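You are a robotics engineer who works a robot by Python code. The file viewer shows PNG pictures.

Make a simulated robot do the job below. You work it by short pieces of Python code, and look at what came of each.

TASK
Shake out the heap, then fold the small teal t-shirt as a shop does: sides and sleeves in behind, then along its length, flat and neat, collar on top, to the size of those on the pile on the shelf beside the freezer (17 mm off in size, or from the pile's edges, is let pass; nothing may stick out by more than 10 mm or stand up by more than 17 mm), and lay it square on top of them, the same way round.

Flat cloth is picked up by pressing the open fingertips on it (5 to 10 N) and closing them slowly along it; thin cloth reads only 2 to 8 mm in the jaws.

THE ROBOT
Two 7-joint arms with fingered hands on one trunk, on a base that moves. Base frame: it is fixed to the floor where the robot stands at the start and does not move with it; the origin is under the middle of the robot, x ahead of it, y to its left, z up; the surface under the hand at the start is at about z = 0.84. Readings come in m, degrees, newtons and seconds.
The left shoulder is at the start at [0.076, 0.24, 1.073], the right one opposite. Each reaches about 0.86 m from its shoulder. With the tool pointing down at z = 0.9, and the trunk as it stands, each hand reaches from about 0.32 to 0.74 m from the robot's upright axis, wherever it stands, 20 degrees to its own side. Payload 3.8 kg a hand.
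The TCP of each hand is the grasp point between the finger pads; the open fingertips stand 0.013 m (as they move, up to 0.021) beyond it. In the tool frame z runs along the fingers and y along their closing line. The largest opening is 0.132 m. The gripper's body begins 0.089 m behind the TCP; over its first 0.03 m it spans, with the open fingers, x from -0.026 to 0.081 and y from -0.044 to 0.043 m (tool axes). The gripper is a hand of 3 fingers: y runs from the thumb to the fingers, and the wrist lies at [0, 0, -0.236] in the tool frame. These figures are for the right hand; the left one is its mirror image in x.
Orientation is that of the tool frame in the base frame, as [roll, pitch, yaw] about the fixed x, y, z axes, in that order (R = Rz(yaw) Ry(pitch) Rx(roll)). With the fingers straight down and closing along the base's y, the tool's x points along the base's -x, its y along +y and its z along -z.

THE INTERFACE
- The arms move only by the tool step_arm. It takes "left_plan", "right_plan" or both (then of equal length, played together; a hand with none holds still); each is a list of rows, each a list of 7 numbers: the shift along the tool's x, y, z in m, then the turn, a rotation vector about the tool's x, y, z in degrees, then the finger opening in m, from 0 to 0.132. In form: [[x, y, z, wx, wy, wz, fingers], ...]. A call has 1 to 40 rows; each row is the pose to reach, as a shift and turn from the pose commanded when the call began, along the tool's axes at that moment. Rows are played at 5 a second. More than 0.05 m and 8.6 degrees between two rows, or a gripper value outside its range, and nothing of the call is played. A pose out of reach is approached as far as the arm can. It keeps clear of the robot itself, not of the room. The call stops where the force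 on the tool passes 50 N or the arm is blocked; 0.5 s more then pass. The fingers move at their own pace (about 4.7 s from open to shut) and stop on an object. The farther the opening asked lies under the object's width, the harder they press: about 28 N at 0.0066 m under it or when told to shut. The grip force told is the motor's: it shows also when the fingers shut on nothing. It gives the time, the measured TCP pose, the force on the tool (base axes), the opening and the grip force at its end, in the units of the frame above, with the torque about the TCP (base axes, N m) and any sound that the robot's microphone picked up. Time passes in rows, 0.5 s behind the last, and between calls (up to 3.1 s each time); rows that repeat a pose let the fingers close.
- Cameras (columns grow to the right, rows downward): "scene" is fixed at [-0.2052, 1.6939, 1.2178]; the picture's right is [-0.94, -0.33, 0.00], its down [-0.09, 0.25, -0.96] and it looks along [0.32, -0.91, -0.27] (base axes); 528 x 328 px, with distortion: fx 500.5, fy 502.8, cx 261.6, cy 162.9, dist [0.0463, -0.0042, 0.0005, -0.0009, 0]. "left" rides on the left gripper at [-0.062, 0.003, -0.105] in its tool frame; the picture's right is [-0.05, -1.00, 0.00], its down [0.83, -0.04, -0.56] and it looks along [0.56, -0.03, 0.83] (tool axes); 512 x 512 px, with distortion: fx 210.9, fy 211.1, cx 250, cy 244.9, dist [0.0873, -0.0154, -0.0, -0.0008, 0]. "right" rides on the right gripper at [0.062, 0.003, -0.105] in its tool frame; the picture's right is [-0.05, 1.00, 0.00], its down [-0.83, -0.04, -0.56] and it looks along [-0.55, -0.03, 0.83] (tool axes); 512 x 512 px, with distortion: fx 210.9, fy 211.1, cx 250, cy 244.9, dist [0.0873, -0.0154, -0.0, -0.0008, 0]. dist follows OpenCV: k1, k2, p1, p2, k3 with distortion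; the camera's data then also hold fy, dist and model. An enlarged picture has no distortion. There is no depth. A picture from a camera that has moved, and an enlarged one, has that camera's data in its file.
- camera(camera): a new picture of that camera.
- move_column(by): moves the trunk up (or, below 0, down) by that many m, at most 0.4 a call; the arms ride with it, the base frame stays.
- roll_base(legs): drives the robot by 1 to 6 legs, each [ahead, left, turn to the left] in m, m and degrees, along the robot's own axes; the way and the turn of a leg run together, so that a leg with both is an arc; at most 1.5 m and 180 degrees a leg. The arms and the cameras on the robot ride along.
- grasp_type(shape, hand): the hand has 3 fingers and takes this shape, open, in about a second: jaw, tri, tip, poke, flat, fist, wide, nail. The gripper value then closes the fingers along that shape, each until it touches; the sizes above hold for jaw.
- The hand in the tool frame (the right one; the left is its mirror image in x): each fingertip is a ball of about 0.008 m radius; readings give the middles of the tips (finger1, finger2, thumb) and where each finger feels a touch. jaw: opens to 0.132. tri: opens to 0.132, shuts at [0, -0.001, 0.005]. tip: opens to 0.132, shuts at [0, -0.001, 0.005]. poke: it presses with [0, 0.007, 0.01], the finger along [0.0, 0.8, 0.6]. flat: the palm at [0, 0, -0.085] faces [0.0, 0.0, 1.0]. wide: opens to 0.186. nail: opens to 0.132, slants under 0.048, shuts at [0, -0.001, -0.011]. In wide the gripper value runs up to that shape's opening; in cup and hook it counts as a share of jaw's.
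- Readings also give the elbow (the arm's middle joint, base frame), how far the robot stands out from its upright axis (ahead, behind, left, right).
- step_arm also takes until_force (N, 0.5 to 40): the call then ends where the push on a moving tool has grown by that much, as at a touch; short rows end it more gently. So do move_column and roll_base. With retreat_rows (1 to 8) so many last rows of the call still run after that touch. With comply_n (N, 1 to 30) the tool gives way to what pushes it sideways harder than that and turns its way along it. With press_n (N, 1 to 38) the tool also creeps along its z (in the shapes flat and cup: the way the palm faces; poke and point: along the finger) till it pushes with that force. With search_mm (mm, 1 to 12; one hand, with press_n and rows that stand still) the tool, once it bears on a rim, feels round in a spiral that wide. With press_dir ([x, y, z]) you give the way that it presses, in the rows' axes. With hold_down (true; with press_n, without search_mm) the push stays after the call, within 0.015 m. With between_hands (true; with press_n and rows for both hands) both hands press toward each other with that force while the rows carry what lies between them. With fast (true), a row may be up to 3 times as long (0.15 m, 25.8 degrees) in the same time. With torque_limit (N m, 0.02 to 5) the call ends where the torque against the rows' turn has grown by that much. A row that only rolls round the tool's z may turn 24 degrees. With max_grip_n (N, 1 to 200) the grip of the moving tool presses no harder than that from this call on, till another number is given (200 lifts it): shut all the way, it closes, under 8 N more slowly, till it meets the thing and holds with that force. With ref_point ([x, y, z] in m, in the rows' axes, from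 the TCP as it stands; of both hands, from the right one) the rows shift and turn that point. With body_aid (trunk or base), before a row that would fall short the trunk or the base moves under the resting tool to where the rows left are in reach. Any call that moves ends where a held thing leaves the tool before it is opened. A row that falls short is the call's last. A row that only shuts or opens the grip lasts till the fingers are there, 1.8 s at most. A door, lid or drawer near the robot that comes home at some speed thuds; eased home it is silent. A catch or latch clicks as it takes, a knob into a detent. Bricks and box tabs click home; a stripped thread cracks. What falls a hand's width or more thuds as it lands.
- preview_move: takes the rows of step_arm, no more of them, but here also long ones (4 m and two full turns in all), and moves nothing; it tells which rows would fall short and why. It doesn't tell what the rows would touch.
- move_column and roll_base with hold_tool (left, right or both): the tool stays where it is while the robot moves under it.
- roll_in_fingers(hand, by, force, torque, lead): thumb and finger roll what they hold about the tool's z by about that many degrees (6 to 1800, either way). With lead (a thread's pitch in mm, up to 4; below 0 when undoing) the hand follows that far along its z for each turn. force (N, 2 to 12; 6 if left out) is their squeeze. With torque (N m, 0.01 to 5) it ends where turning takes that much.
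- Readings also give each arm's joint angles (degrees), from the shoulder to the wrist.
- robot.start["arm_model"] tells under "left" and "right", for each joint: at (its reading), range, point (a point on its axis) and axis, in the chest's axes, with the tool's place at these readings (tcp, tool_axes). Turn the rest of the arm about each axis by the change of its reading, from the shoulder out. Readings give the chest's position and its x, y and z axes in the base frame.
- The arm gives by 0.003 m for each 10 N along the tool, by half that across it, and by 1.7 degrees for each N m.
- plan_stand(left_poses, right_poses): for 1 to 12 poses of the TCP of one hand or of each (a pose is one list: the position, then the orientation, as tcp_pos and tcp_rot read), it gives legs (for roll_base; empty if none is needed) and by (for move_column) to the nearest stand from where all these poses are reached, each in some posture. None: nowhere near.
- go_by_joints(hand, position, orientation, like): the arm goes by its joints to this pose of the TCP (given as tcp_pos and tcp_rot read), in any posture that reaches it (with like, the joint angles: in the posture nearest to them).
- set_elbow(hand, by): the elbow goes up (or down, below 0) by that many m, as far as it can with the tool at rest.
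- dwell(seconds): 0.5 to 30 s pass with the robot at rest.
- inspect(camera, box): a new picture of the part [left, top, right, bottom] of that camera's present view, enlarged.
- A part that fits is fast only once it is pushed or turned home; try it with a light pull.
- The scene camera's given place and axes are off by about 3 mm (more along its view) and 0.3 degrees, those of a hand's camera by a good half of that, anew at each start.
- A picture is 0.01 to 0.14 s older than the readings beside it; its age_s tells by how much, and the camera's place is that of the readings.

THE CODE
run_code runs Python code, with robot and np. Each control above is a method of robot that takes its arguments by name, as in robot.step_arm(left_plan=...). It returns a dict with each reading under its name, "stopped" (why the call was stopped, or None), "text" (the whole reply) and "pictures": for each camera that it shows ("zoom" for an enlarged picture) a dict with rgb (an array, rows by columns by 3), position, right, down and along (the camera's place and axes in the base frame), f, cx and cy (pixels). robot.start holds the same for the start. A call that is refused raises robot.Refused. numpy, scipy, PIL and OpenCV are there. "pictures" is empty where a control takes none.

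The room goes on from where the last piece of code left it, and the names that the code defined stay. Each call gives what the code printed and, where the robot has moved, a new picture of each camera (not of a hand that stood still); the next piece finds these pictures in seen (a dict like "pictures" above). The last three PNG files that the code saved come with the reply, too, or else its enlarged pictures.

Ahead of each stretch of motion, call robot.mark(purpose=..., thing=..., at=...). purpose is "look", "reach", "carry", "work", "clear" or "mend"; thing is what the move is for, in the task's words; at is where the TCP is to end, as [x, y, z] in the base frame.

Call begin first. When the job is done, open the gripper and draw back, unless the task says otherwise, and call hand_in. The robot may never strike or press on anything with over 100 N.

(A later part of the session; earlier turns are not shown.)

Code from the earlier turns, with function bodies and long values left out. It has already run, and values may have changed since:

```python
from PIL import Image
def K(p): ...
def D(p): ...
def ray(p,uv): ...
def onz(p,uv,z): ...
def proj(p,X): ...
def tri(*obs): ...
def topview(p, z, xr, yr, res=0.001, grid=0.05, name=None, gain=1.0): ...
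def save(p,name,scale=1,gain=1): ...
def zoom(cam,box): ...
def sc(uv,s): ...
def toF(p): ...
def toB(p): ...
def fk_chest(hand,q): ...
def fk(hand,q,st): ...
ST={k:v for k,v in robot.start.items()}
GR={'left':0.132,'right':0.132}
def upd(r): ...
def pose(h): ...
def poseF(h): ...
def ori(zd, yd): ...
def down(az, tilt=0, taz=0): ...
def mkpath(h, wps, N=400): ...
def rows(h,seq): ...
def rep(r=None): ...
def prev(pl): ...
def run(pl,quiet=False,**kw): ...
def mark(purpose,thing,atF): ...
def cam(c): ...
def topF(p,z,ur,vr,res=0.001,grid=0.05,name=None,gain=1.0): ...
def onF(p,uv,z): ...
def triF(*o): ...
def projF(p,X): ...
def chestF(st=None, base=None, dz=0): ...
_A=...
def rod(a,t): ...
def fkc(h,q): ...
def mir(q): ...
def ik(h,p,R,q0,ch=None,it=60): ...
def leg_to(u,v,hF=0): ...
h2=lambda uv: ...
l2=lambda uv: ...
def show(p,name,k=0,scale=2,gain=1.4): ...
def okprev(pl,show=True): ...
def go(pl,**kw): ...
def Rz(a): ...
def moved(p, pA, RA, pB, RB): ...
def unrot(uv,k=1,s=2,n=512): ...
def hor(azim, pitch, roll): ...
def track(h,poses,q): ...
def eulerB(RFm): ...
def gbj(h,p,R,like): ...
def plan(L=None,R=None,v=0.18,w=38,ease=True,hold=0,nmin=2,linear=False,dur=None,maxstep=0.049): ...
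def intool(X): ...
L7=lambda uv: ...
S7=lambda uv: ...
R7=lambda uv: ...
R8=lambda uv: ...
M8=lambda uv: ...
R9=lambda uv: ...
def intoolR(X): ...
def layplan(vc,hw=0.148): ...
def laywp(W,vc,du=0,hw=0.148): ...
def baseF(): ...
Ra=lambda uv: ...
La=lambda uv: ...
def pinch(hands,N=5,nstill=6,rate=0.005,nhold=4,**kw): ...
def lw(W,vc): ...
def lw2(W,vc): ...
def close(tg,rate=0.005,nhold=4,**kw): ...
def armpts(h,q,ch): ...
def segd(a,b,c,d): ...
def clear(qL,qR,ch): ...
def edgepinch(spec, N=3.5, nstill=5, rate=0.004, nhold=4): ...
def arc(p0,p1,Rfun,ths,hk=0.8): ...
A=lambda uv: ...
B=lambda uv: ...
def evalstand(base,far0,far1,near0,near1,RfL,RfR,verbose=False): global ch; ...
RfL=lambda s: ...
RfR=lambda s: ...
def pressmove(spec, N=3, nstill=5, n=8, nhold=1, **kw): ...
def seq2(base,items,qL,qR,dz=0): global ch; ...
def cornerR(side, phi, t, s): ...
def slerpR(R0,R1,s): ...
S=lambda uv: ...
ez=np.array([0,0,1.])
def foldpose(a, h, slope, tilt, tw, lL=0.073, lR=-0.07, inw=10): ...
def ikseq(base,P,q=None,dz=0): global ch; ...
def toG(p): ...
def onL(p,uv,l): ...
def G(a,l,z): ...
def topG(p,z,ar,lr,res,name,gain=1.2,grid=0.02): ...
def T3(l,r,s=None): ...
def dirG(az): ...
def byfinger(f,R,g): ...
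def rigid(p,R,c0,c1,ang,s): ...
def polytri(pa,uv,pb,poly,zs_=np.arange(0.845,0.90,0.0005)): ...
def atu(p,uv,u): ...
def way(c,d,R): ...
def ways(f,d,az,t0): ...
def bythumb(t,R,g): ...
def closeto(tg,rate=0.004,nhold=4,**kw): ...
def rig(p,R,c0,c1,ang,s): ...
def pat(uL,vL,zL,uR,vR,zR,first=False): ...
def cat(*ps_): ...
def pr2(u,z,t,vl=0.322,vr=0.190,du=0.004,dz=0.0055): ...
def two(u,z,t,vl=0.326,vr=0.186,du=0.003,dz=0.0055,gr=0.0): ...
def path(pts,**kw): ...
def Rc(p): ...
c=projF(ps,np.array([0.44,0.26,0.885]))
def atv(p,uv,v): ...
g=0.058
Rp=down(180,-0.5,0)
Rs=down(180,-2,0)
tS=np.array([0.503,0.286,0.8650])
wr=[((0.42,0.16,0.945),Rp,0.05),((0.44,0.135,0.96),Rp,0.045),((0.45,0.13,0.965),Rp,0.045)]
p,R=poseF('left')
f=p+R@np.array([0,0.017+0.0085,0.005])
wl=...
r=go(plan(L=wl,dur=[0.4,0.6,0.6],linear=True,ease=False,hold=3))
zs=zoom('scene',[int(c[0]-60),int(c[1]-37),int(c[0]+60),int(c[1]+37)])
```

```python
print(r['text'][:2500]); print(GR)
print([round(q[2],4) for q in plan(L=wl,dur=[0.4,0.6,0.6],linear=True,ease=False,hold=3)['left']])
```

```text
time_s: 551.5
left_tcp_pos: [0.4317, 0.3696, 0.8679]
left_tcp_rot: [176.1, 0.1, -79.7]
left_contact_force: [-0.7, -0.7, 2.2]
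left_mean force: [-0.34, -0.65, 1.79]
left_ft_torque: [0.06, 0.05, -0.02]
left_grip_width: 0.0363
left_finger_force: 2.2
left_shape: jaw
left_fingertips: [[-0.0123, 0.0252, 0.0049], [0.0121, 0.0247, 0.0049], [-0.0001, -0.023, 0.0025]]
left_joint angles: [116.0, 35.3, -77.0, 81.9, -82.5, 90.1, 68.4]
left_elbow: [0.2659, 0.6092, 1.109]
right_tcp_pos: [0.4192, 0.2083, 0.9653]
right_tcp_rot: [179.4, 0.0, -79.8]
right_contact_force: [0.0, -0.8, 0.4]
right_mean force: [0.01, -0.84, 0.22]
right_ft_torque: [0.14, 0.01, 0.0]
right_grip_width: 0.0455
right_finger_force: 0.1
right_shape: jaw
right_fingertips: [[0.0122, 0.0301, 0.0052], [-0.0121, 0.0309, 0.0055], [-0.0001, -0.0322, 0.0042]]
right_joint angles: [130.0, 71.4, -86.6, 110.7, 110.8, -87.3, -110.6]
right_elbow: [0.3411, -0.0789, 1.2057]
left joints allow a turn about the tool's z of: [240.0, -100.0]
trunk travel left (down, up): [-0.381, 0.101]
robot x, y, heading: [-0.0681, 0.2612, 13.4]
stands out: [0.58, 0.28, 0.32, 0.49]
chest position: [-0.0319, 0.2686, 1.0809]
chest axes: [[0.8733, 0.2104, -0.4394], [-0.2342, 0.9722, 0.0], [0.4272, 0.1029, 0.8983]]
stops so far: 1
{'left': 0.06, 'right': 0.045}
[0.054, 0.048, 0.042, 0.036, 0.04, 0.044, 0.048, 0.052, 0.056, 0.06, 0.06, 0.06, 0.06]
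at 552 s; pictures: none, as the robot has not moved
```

```python
p,R=poseF('left')
GR['left']=0.04
mark('work','hem of the teal t-shirt',(0.50,0.326,0.868))
g=0.03; Rp=down(180,-0.5,0)
wl=[(p+0.022*ez,R,0.045),(np.array([0.497,0.315,0.918]),Rp,0.036),(np.array([0.502,0.325,0.905]),Rp,g)]
wr=[((0.47,0.16,0.95),Rp,0.04),((0.497,0.188,0.93),Rp,0.034),((0.505,0.192,0.92),Rp,g)]
r=go(plan(L=wl,R=wr,dur=[0.8,0.6,0.5],hold=1))
print(ST['left_grip_width'],ST['left_finger_force'])
show(cam('left'),'l.png',0,2,1.6); show(cam('right'),'r.png',0,2,1.5)
zs=zoom('scene',[int(c[0]-60),int(c[1]-37),int(c[0]+60),int(c[1]+37)]); show(zs,'zs.png',0,2,1.4)
```

```text
left F [0.5019 0.3244 0.9044] z [-0.  0. -1.] y [-1.  0.  0.] w 0.0292 ff 0.1 f [0.5, -0.5, 0.7] q [117.8, 42.6, -75.1, 87.3, -82.9, 91.5, 67.4]
right F [0.5048 0.1923 0.9199] z [-0.01  0.   -1.  ] y [-1.    0.    0.01] w 0.0326 ff 0.1 f [0.2, -0.6, -0.6] q [126.6, 56.6, -89.2, 95.3, 107.0, -83.5, -112.6]
stopped: None t 555.4
0.0292 0.1
at 555 s; pictures: scene, right, left, l.png, r.png, zs.png
```

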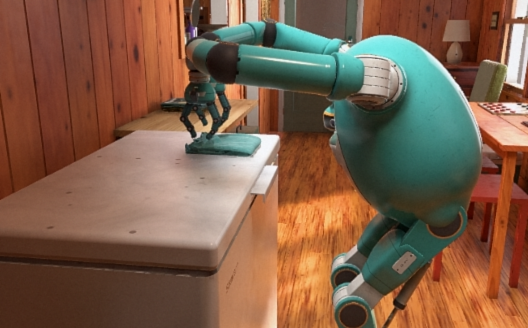

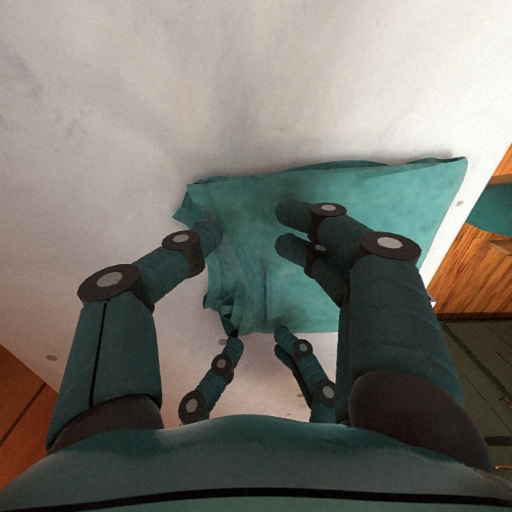

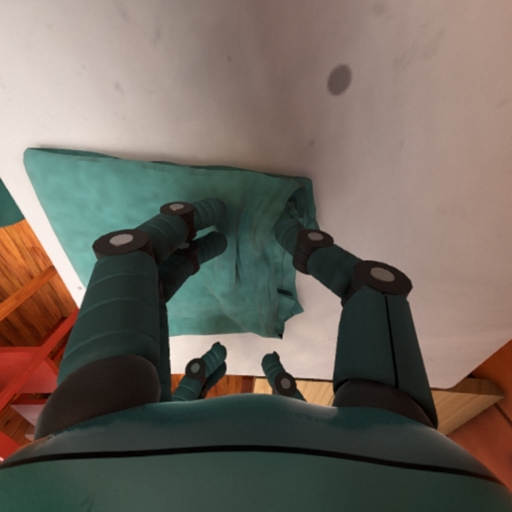

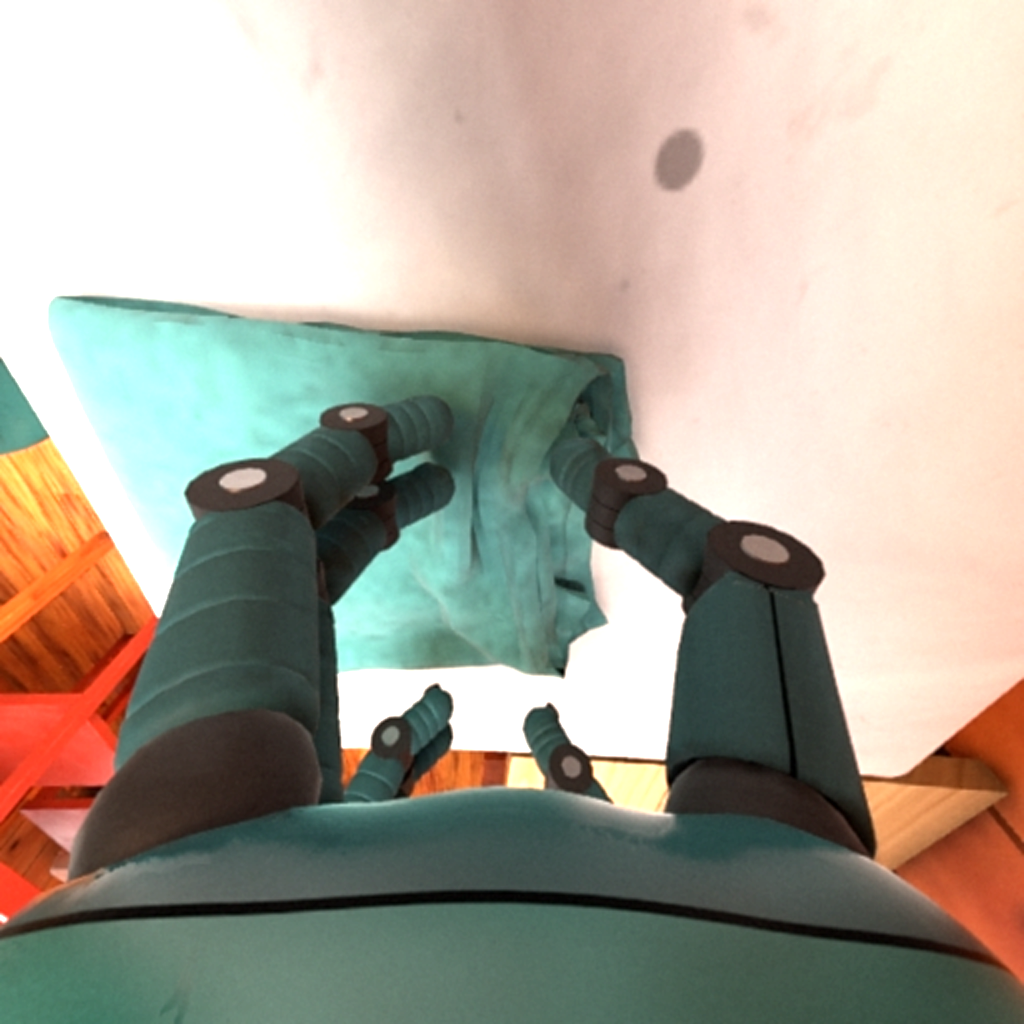

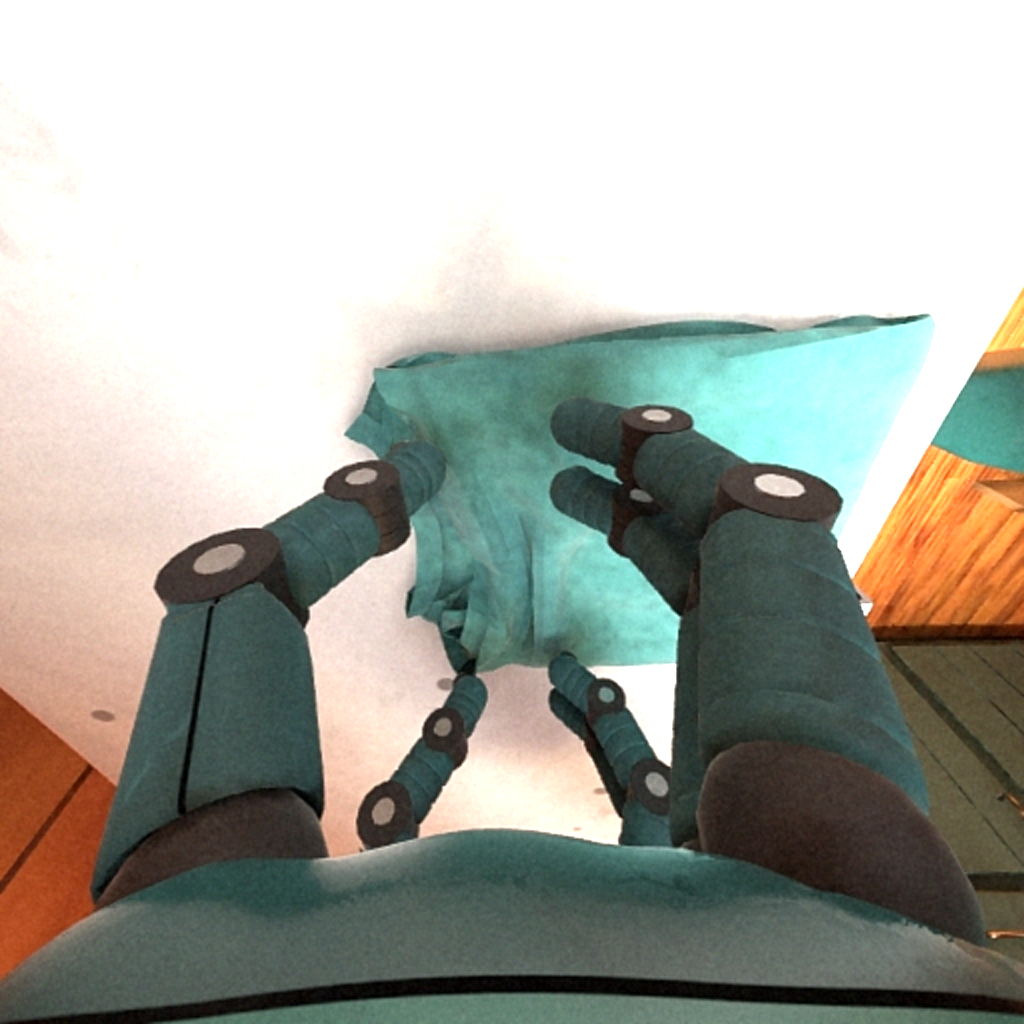

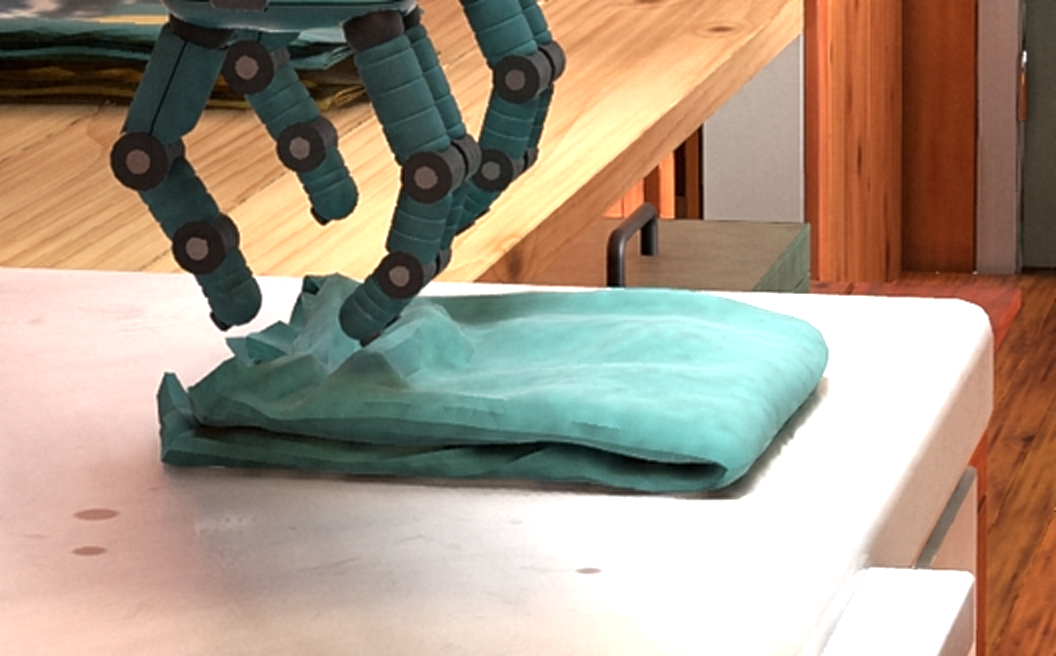

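```python
import inspect as _i
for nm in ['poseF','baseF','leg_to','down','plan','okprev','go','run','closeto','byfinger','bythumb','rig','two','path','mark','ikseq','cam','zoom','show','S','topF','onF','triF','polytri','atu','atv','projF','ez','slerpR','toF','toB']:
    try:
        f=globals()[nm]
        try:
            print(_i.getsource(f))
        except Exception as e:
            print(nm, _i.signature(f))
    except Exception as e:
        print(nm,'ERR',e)
print(poseF('left'),poseF('right'),baseF())
```

```text
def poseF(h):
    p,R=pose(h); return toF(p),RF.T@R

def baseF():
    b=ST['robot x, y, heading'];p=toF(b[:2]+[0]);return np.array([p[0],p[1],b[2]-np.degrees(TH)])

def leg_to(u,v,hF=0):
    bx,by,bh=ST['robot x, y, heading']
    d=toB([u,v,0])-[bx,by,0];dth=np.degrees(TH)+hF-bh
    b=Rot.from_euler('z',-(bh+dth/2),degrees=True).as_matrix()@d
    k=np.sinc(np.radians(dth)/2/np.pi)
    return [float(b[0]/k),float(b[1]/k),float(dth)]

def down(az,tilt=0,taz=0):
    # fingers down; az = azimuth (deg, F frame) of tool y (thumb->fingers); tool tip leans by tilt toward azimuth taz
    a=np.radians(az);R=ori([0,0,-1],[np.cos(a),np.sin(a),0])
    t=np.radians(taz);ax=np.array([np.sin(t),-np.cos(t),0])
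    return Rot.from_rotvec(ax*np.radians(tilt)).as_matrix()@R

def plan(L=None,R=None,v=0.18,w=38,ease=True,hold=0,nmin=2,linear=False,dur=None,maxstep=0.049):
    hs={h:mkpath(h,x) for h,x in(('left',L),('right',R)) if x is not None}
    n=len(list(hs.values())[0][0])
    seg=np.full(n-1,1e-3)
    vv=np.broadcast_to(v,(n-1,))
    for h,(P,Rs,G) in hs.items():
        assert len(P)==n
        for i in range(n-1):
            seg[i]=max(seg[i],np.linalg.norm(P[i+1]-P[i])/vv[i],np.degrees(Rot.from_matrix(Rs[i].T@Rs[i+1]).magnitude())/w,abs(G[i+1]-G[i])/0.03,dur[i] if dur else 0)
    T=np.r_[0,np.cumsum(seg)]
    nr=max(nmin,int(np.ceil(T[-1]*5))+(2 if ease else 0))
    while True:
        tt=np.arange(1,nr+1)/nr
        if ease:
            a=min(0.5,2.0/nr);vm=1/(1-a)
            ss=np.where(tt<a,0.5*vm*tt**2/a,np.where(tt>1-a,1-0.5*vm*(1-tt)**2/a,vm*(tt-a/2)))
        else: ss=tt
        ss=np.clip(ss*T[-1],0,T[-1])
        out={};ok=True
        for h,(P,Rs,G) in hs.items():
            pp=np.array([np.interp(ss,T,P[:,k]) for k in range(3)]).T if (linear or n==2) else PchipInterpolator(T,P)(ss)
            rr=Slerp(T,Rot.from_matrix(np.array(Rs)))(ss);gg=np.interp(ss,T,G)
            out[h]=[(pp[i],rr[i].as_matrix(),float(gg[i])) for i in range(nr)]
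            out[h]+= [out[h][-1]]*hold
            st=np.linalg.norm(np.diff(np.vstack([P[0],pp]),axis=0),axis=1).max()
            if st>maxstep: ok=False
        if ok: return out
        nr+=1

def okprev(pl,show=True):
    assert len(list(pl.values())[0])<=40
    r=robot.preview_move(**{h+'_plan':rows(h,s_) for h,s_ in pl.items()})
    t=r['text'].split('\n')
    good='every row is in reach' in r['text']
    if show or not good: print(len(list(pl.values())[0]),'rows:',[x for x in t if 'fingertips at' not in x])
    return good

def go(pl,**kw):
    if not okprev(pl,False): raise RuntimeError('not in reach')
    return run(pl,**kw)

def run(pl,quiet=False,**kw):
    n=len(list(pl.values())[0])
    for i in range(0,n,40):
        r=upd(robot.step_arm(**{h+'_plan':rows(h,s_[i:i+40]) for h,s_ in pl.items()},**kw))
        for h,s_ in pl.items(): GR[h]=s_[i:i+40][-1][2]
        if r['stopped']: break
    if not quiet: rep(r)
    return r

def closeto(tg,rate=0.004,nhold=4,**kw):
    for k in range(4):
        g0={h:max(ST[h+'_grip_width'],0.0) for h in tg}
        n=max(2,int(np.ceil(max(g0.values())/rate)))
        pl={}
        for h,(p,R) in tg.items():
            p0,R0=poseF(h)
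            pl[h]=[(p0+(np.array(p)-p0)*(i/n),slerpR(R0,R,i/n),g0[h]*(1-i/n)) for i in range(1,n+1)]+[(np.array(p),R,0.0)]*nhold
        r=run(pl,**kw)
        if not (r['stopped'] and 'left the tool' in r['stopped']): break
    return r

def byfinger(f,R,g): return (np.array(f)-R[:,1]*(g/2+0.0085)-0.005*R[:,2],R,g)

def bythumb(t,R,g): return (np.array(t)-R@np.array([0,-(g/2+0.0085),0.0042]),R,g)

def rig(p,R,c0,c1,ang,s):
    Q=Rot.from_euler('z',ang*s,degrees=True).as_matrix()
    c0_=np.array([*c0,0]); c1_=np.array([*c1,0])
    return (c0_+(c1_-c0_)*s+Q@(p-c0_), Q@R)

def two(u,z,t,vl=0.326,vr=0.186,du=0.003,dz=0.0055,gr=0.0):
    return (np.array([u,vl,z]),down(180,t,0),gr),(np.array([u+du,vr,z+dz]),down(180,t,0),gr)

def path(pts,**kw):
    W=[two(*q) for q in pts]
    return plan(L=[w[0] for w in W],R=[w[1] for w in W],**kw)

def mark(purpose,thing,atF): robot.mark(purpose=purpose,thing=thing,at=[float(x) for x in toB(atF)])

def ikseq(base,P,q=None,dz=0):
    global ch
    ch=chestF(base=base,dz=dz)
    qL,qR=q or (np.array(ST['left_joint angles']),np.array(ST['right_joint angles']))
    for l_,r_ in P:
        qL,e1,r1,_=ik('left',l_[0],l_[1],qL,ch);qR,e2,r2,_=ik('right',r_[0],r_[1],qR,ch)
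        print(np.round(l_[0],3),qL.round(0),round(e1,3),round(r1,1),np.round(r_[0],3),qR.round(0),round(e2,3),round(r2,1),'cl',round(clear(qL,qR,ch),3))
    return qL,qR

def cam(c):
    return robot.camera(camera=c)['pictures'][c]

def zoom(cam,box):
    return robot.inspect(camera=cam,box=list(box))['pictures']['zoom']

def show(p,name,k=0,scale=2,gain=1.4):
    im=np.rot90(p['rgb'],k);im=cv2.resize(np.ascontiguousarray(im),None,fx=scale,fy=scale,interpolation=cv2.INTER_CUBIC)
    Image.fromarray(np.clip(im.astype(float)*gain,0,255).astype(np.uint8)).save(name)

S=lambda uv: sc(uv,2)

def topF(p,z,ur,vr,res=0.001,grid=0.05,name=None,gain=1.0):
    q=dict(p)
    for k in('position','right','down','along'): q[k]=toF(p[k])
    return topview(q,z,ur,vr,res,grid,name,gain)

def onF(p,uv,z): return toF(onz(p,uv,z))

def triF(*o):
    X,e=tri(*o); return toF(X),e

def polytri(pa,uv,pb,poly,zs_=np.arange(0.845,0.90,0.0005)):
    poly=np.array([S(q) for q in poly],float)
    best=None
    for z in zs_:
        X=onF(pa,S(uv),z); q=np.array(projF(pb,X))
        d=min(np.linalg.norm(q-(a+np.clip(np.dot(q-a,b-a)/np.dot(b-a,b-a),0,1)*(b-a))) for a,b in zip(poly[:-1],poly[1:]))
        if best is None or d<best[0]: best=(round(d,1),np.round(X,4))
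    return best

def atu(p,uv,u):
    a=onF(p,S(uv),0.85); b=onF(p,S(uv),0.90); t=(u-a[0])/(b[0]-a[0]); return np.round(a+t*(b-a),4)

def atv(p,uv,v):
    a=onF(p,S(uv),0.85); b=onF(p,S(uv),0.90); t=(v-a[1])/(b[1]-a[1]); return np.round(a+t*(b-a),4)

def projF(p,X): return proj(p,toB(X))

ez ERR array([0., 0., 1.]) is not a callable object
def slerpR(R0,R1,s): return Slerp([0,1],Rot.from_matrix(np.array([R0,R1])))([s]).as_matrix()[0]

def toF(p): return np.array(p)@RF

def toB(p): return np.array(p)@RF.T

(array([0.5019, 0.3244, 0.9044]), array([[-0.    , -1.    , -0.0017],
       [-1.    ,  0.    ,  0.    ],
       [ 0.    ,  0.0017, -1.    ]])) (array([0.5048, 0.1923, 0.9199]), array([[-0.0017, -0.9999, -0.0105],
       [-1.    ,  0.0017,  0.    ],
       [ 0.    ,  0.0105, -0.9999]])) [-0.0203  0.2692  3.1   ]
at 555 s; pictures: none, as the robot has not moved
```

```python
pl_=cam('left');pr_=cam('right');ps_=cam('scene')
show(pl_,'a.png',k=0);show(pr_,'b.png',k=0)
Image.fromarray(ps_['rgb']).resize((1056,656),Image.BICUBIC).save('c.png')
print(ST.keys())
```

```text
dict_keys(['stopped', 'text', 'time_s', 'left_tcp_pos', 'left_tcp_rot', 'left_contact_force', 'left_ft_torque', 'left_grip_width', 'left_finger_force', 'left_shape', 'left_fingertips', 'left_joint angles', 'left_elbow', 'right_tcp_pos', 'right_tcp_rot', 'right_contact_force', 'right_ft_torque', 'right_grip_width', 'right_finger_force', 'right_shape', 'right_fingertips', 'right_joint angles', 'right_elbow', 'trunk travel left (down, up)', 'robot x, y, heading', 'stands out', 'chest position', 'chest axes', 'pictures', 'arm_model', "right joints allow a turn about the tool's z of", 'stops so far', 'stopped in leg 1', 'left_mean force', 'right_mean force', 'left hand out of reach, approached as far as the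 arm can', "left joints allow a turn about the tool's z of", 'left_touch', 'right_touch', 'stopped in row 3 (right hand)', 'stopped in row 12 (right hand)', 'stopped in row 11 (right hand)', 'stopped in row 5 (left hand)'])
at 555 s; pictures: a.png, b.png, c.png
```

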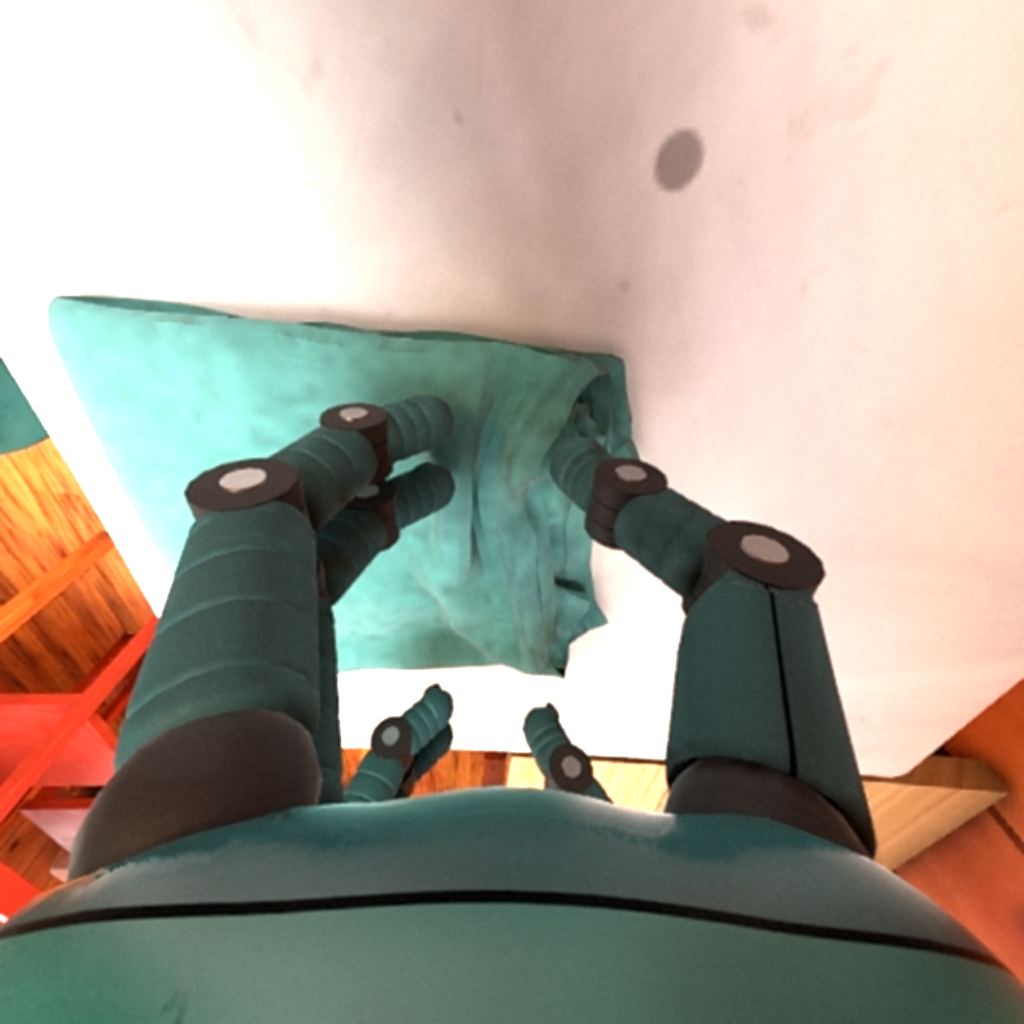

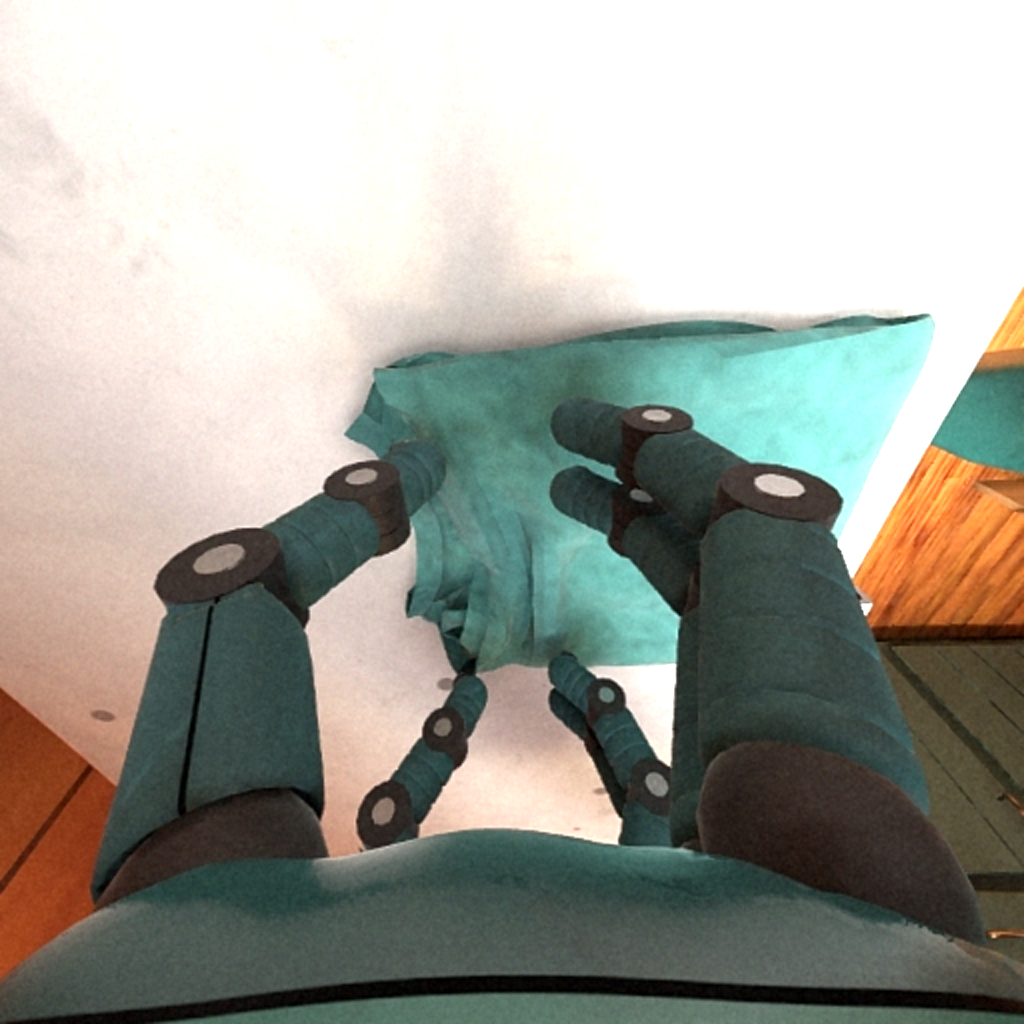

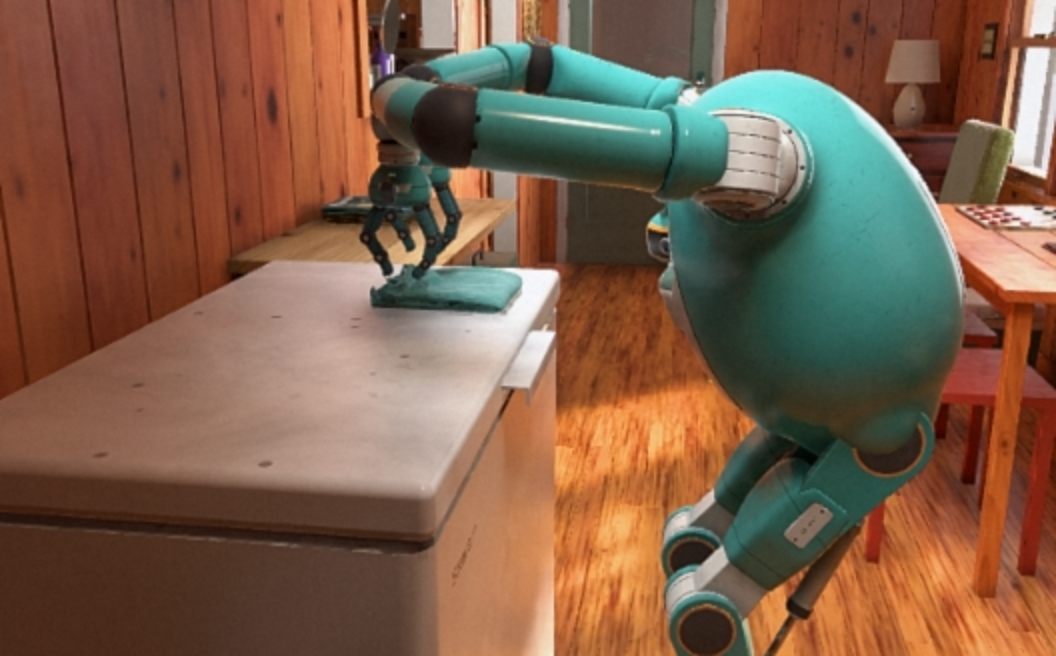

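```python
pL,RL=poseF('left');pR,RR=poseF('right')
mark('work','t-shirt hem corners (pat flat)',[0.502,0.324,0.866])
pl=plan(L=[(np.array([pL[0],pL[1],0.882]),down(180),0.03),(np.array([pL[0],pL[1],0.8658]),down(180),0.03)],
        R=[(np.array([pR[0],pR[1],0.890]),down(180),0.03),(np.array([pR[0],pR[1],0.8713]),down(180),0.03)],v=[0.08,0.03],hold=4)
r=go(pl)
print(r.get('left_mean force'),r.get('right_mean force'))
pl_=cam('left');pr_=cam('right')
show(pl_,'a.png',k=0);show(pr_,'b.png',k=0)
```

```text
left F [0.5013 0.3245 0.8684] z [-0. -0. -1.] y [-1.  0.  0.] w 0.0303 ff 0.0 f [-0.4, -0.3, 5.8] q [114.6, 42.0, -76.6, 88.0, -85.6, 88.5, 67.7]
right F [0.505  0.1924 0.8738] z [ 0.01  0.   -1.  ] y [-1.   -0.01 -0.01] w 0.0229 ff 1.1 f [-0.8, -1.8, 5.4] q [122.0, 55.8, -90.1, 97.3, 102.0, -78.9, -111.3]
stopped: None t 557.7
[-0.18, -0.25, 5.22] [-0.82, -1.75, 5.34]
at 558 s; pictures: scene, right, left, a.png, b.png
```

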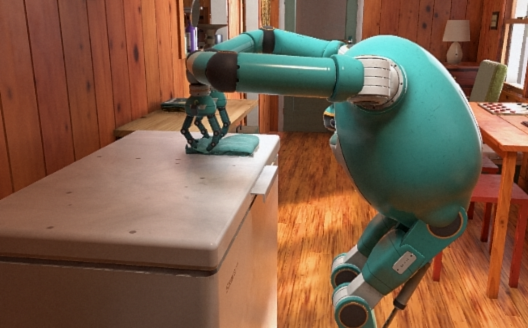

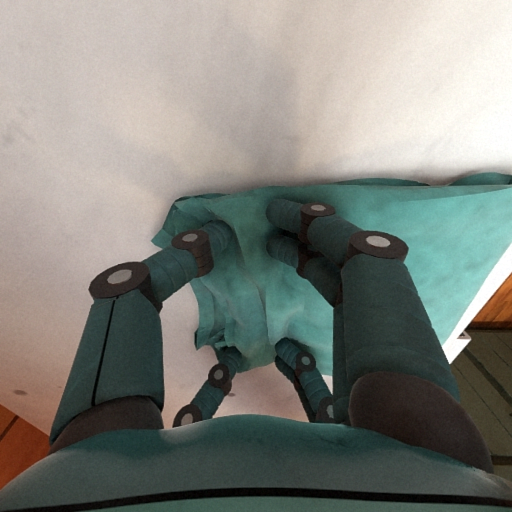

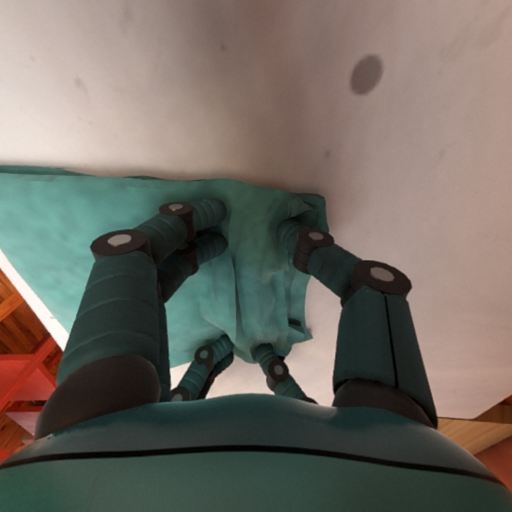

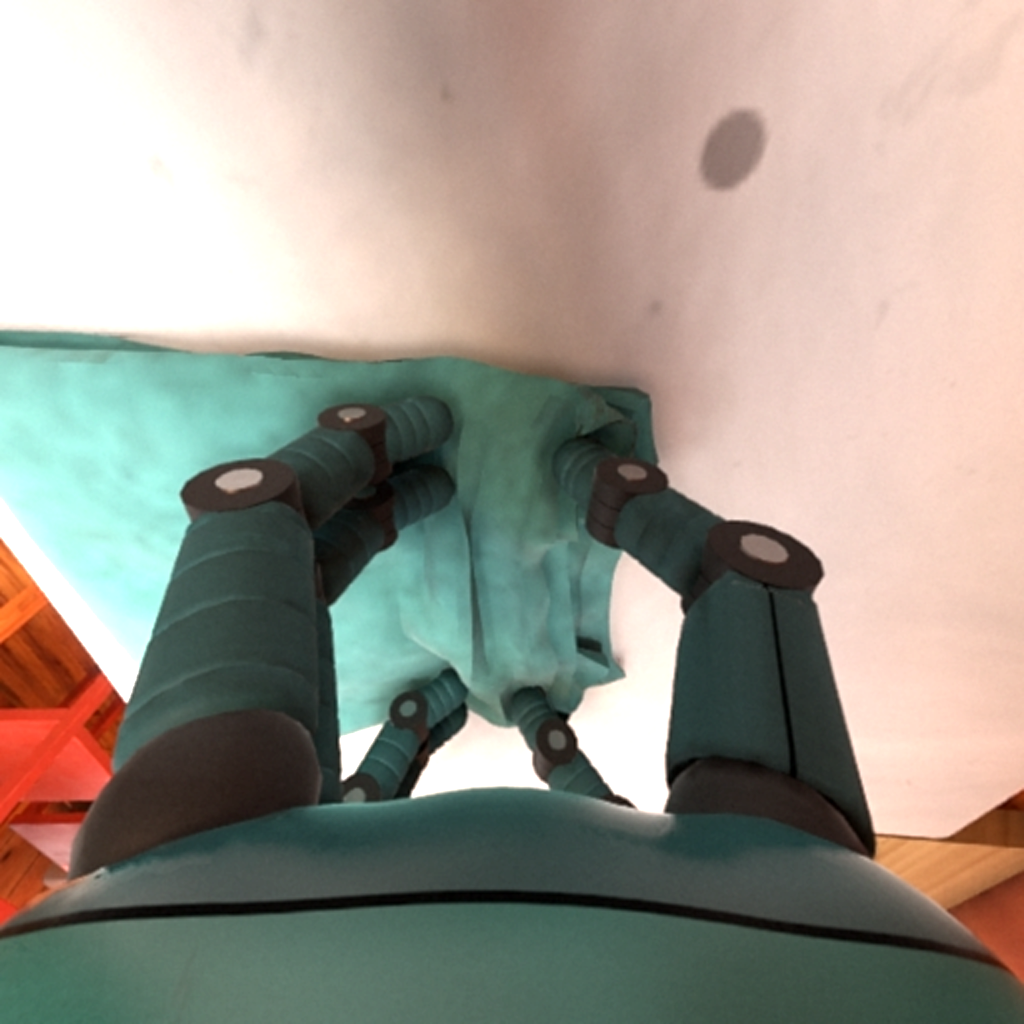

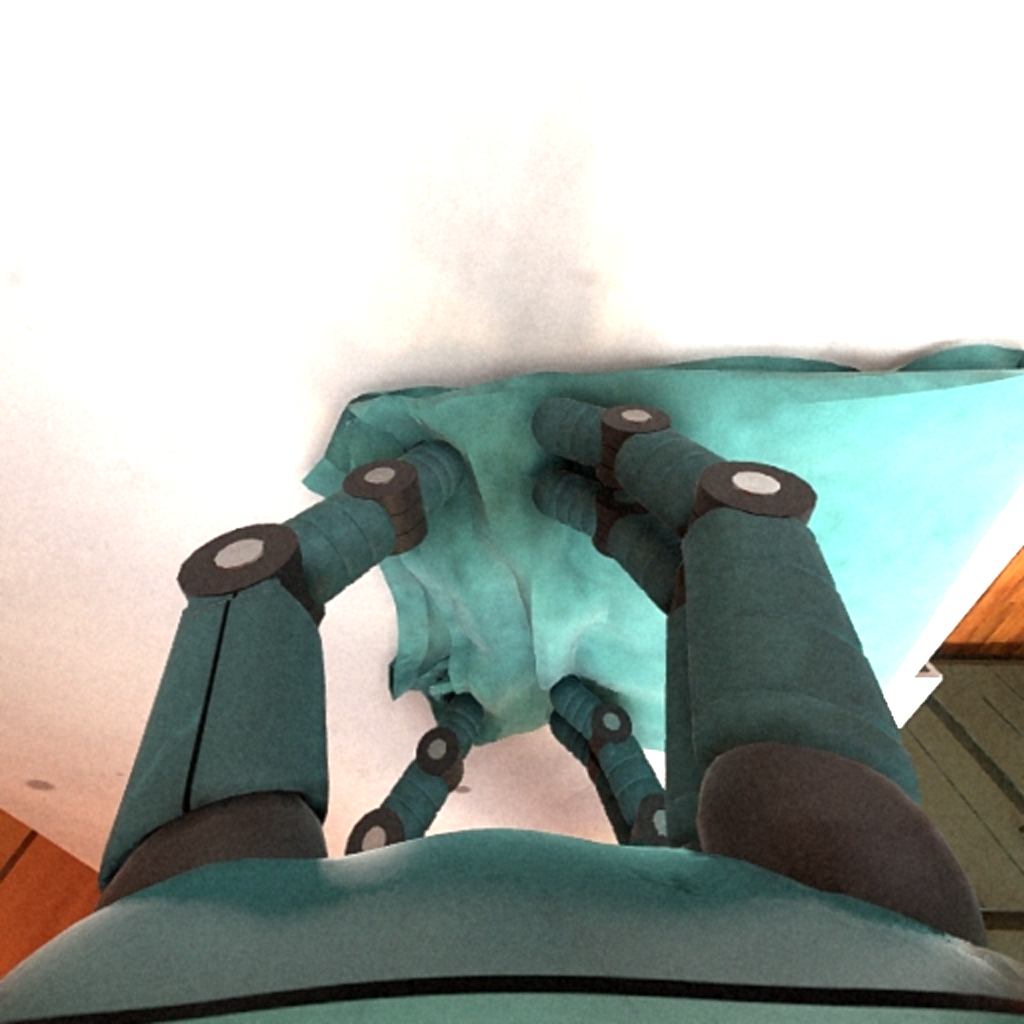

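```python
print(_A['left'][3],_A['right'][3])
print(ST['stands out'],ST['trunk travel left (down, up)'])
for base in [(-0.05,0.10,-30),(-0.05,0.16,-30),(-0.04,0.12,-20)]:
    print('base',base)
    P=[]
    Rw=(np.array([0.33,-0.12,0.98]),down(120,20,90))
    for az,c in [(200,(0.45,0.33)),(240,(0.42,0.28)),(270,(0.41,0.258)),(225,(0.42,0.23)),(180,(0.425,0.12))]:
        P.append(((np.array([*c,0.866]),down(az)),Rw))
    Rg=(np.array([0.36,0.015,0.858]),down(90,40,90))
    P.append(((np.array([0.425,0.12,0.866]),down(180)),Rg))
    P.append(((np.array([0.48,0.08,0.93]),down(135,10,90)),Rg))
    P.append(((np.array([0.49,-0.02,0.90]),down(90,40,90)),Rg))
    P.append(((np.array([0.49,0.015,0.855]),down(90,40,90)),Rg))
    ikseq(base,P)
```

```text
[[ -66.  170.]
 [ -23.  147.]
 [-147.  147.]
 [   2.  144.]
 [-164.  164.]
 [-115.  115.]
 [-172.  172.]] [[ -66.  170.]
 [ -23.  147.]
 [-147.  147.]
 [   2.  144.]
 [-164.  164.]
 [-115.  115.]
 [-172.  172.]]
[0.59, 0.28, 0.36, 0.43] [-0.381, 0.101]
base (-0.05, 0.1, -30)
[0.45  0.33  0.866] [ 97. 127. -84. 129. -78.  71.  74.] 0.0 0.0 [ 0.33 -0.12  0.98] [123.  54. -74. 100. 119. -80. -76.] 0.0 0.0 cl 0.44
[0.42  0.28  0.866] [ 85. 123. -68. 137. -78.  69. 127.] 0.0 0.0 [ 0.33 -0.12  0.98] [122.  53. -72. 100. 118. -82. -75.] 0.0 0.0 cl 0.41
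[0.41  0.258 0.866] [ 52. 125. -36. 138. -73.  62. 160.] 0.0 0.0 [ 0.33 -0.12  0.98] [121.  53. -71. 100. 118. -82. -75.] 0.0 0.0 cl 0.386
[0.42  0.23  0.866] [ 36. 116. -15. 134. -75.  69. 121.] 0.0 0.0 [ 0.33 -0.12  0.98] [121.  53. -71. 100. 118. -82. -75.] 0.0 0.0 cl 0.361
[0.425 0.12  0.866] [ 87.  86. -54. 129. -85.  90.  95.] 0.0 0.0 [ 0.33 -0.12  0.98] [121.  53. -71. 100. 118. -82. -75.] 0.0 0.0 cl 0.258
[0.425 0.12  0.866] [ 99.  88. -69. 129. -84.  84.  94.] 0.0 0.0 [0.36  0.015 0.858] [102.  36. -69.  96. 108. -62. -45.] 0.0 0.0 cl 0.124
[0.48 0.08 0.93] [126.  75. -91. 108. -74.  93.  42.] 0.0 0.0 [0.36  0.015 0.858] [ 99.  35. -65.  96. 105. -65. -44.] 0.0 0.0 cl 0.154
[ 0.49 -0.02  0.9 ] [ 134.   31. -119.   64.  -61.  105.  -13.] 0.0 0.0 [0.36  0.015 0.858] [ 97.  34. -63.  96. 104. -67. -44.] 0.0 0.0 cl 0.13
[0.49  0.015 0.855] [ 131.   36. -119.   73.  -64.   99.   -9.] 0.0 0.0 [0.36  0.015 0.858] [ 97.  34. -62.  96. 103. -67. -44.] 0.0 0.0 cl 0.126
base (-0.05, 0.16, -30)
[0.45  0.33  0.866] [ 97. 117. -78. 131. -79.  73.  86.] 0.0 0.0 [ 0.33 -0.12  0.98] [122.  60. -75.  97. 121. -83. -85.] 0.0 0.0 cl 0.466
[0.42  0.28  0.866] [ 88. 110. -64. 136. -80.  76. 140.] 0.0 0.0 [ 0.33 -0.12  0.98] [121.  60. -73.  97. 120. -84. -84.] 0.0 0.0 cl 0.41
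[0.41  0.258 0.866] [ 164.  104. -146.  135.  -82.   71.  171.] 0.005 1.4 [ 0.33 -0.12  0.98] [120.  59. -73.  97. 120. -84. -84.] 0.0 0.0 cl 0.392
[0.42  0.23  0.866] [ 126.   99. -103.  134.  -82.   74.  133.] 0.0 0.0 [ 0.33 -0.12  0.98] [120.  59. -73.  97. 120. -84. -84.] 0.0 0.0 cl 0.361
[0.425 0.12  0.866] [120.  78. -91. 123. -81.  76.  98.] 0.0 0.0 [ 0.33 -0.12  0.98] [120.  59. -73.  97. 120. -84. -84.] 0.0 0.0 cl 0.258
[0.425 0.12  0.866] [118.  78. -89. 123. -82.  78.  99.] 0.0 0.0 [0.36  0.015 0.858] [100.  43. -68.  95. 113. -65. -53.] 0.0 0.0 cl 0.124
[0.48 0.08 0.93] [130.  65. -96.  99. -71.  91.  43.] 0.0 0.0 [0.36  0.015 0.858] [ 96.  42. -63.  95. 109. -68. -52.] 0.0 0.0 cl 0.154
[ 0.49 -0.02  0.9 ] [ 130.   17. -120.   38.  -60.  112.  -23.] 0.0 0.0 [0.36  0.015 0.858] [ 95.  41. -61.  95. 108. -70. -51.] 0.0 0.0 cl 0.118
[0.49  0.015 0.855] [ 129.   24. -120.   54.  -61.  104.  -15.] 0.0 0.0 [0.36  0.015 0.858] [ 94.  41. -60.  95. 107. -71. -51.] 0.0 0.0 cl 0.121
base (-0.04, 0.12, -20)
[0.45  0.33  0.866] [100. 107. -78. 126. -81.  77.  82.] 0.0 0.0 [ 0.33 -0.12  0.98] [115.  71. -66. 112. 118. -82. -71.] 0.0 0.0 cl 0.466
[0.42  0.28  0.866] [101. 101. -76. 132. -82.  79. 135.] 0.0 0.0 [ 0.33 -0.12  0.98] [116.  72. -68. 112. 119. -81. -71.] 0.0 0.0 cl 0.41
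[0.41  0.258 0.866] [108.  97. -81. 134. -83.  78. 171.] 0.0 0.0 [ 0.33 -0.12  0.98] [117.  72. -69. 112. 119. -81. -72.] 0.0 0.0 cl 0.386
[0.42  0.23  0.866] [109.  91. -82. 131. -83.  79. 128.] 0.0 0.0 [ 0.33 -0.12  0.98] [117.  72. -69. 112. 119. -81. -72.] 0.0 0.0 cl 0.361
[0.425 0.12  0.866] [117.  70. -86. 120. -82.  79.  94.] 0.0 0.0 [ 0.33 -0.12  0.98] [117.  72. -69. 112. 119. -81. -72.] 0.0 0.0 cl 0.258
[0.425 0.12  0.866] [118.  70. -88. 120. -82.  78.  94.] 0.0 0.0 [0.36  0.015 0.858] [ 96.  54. -68. 110. 108. -57. -41.] 0.0 0.0 cl 0.124
[0.48 0.08 0.93] [132.  56. -95.  96. -71.  90.  39.] 0.0 0.0 [0.36  0.015 0.858] [ 93.  53. -63. 110. 105. -61. -40.] 0.0 0.0 cl 0.154
[ 0.49 -0.02  0.9 ] [ 131.    8. -119.   34.  -61.  112.  -27.] 0.0 0.0 [0.36  0.015 0.858] [ 91.  52. -61. 110. 104. -63. -39.] 0.0 0.0 cl 0.112
[0.49  0.015 0.855] [ 130.   15. -120.   51.  -62.  103.  -19.] 0.0 0.0 [0.36  0.015 0.858] [ 90.  51. -59. 110. 103. -64. -39.] 0.0 0.0 cl 0.118
at 558 s; pictures: none, as the robot has not moved
```

```python
pL,RL=poseF('left');pR,RR=poseF('right')
mark('work','t-shirt fold and middle (pat flat)',[0.425,0.258,0.872])
L=[(np.array([pL[0],pL[1],0.895]),down(180),0.03),(np.array([0.485,0.375,0.925]),down(200),0.055),(np.array([0.45,0.41,0.94]),down(230),0.085),(np.array([0.44,0.415,0.94]),down(240),0.098),(np.array([0.44,0.415,0.94]),down(245),0.10)]
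R=[(np.array([pR[0],pR[1],0.902]),down(180),0.026),(np.array([0.475,0.215,0.922]),down(180),0.06),(np.array([0.435,0.252,0.922]),down(180),0.095),(np.array([0.425,0.258,0.90]),down(180),0.107),(np.array([0.425,0.258,0.8705]),down(180),0.107)]
pl=plan(L=L,R=R,v=[0.06,0.12,0.12,0.08,0.04],hold=4)
r=go(pl)
print(r.get('left_mean force'),r.get('right_mean force'))
pl_=cam('left');pr_=cam('right')
show(pl_,'a.png',k=0);show(pr_,'b.png',k=0)
```

```text
left F [0.4395 0.4151 0.938 ] z [ 0.  0. -1.] y [-0.42 -0.91 -0.  ] w 0.0995 ff 0.1 f [0.3, -0.3, 0.4] q [119.8, 63.0, -75.5, 109.1, -76.3, 90.9, 135.1]
right F [0.4259 0.2583 0.8711] z [ 0.   -0.01 -1.  ] y [-1.  0. -0.] w 0.1069 ff 0.1 f [0.1, -1.6, 7.0] q [125.5, 48.6, -90.0, 108.0, 101.4, -77.3, -92.5]
stopped: None t 563.5
[0.2, -0.26, 0.5] [-0.04, -1.63, 7.2]
at 564 s; pictures: scene, right, left, a.png, b.png
```

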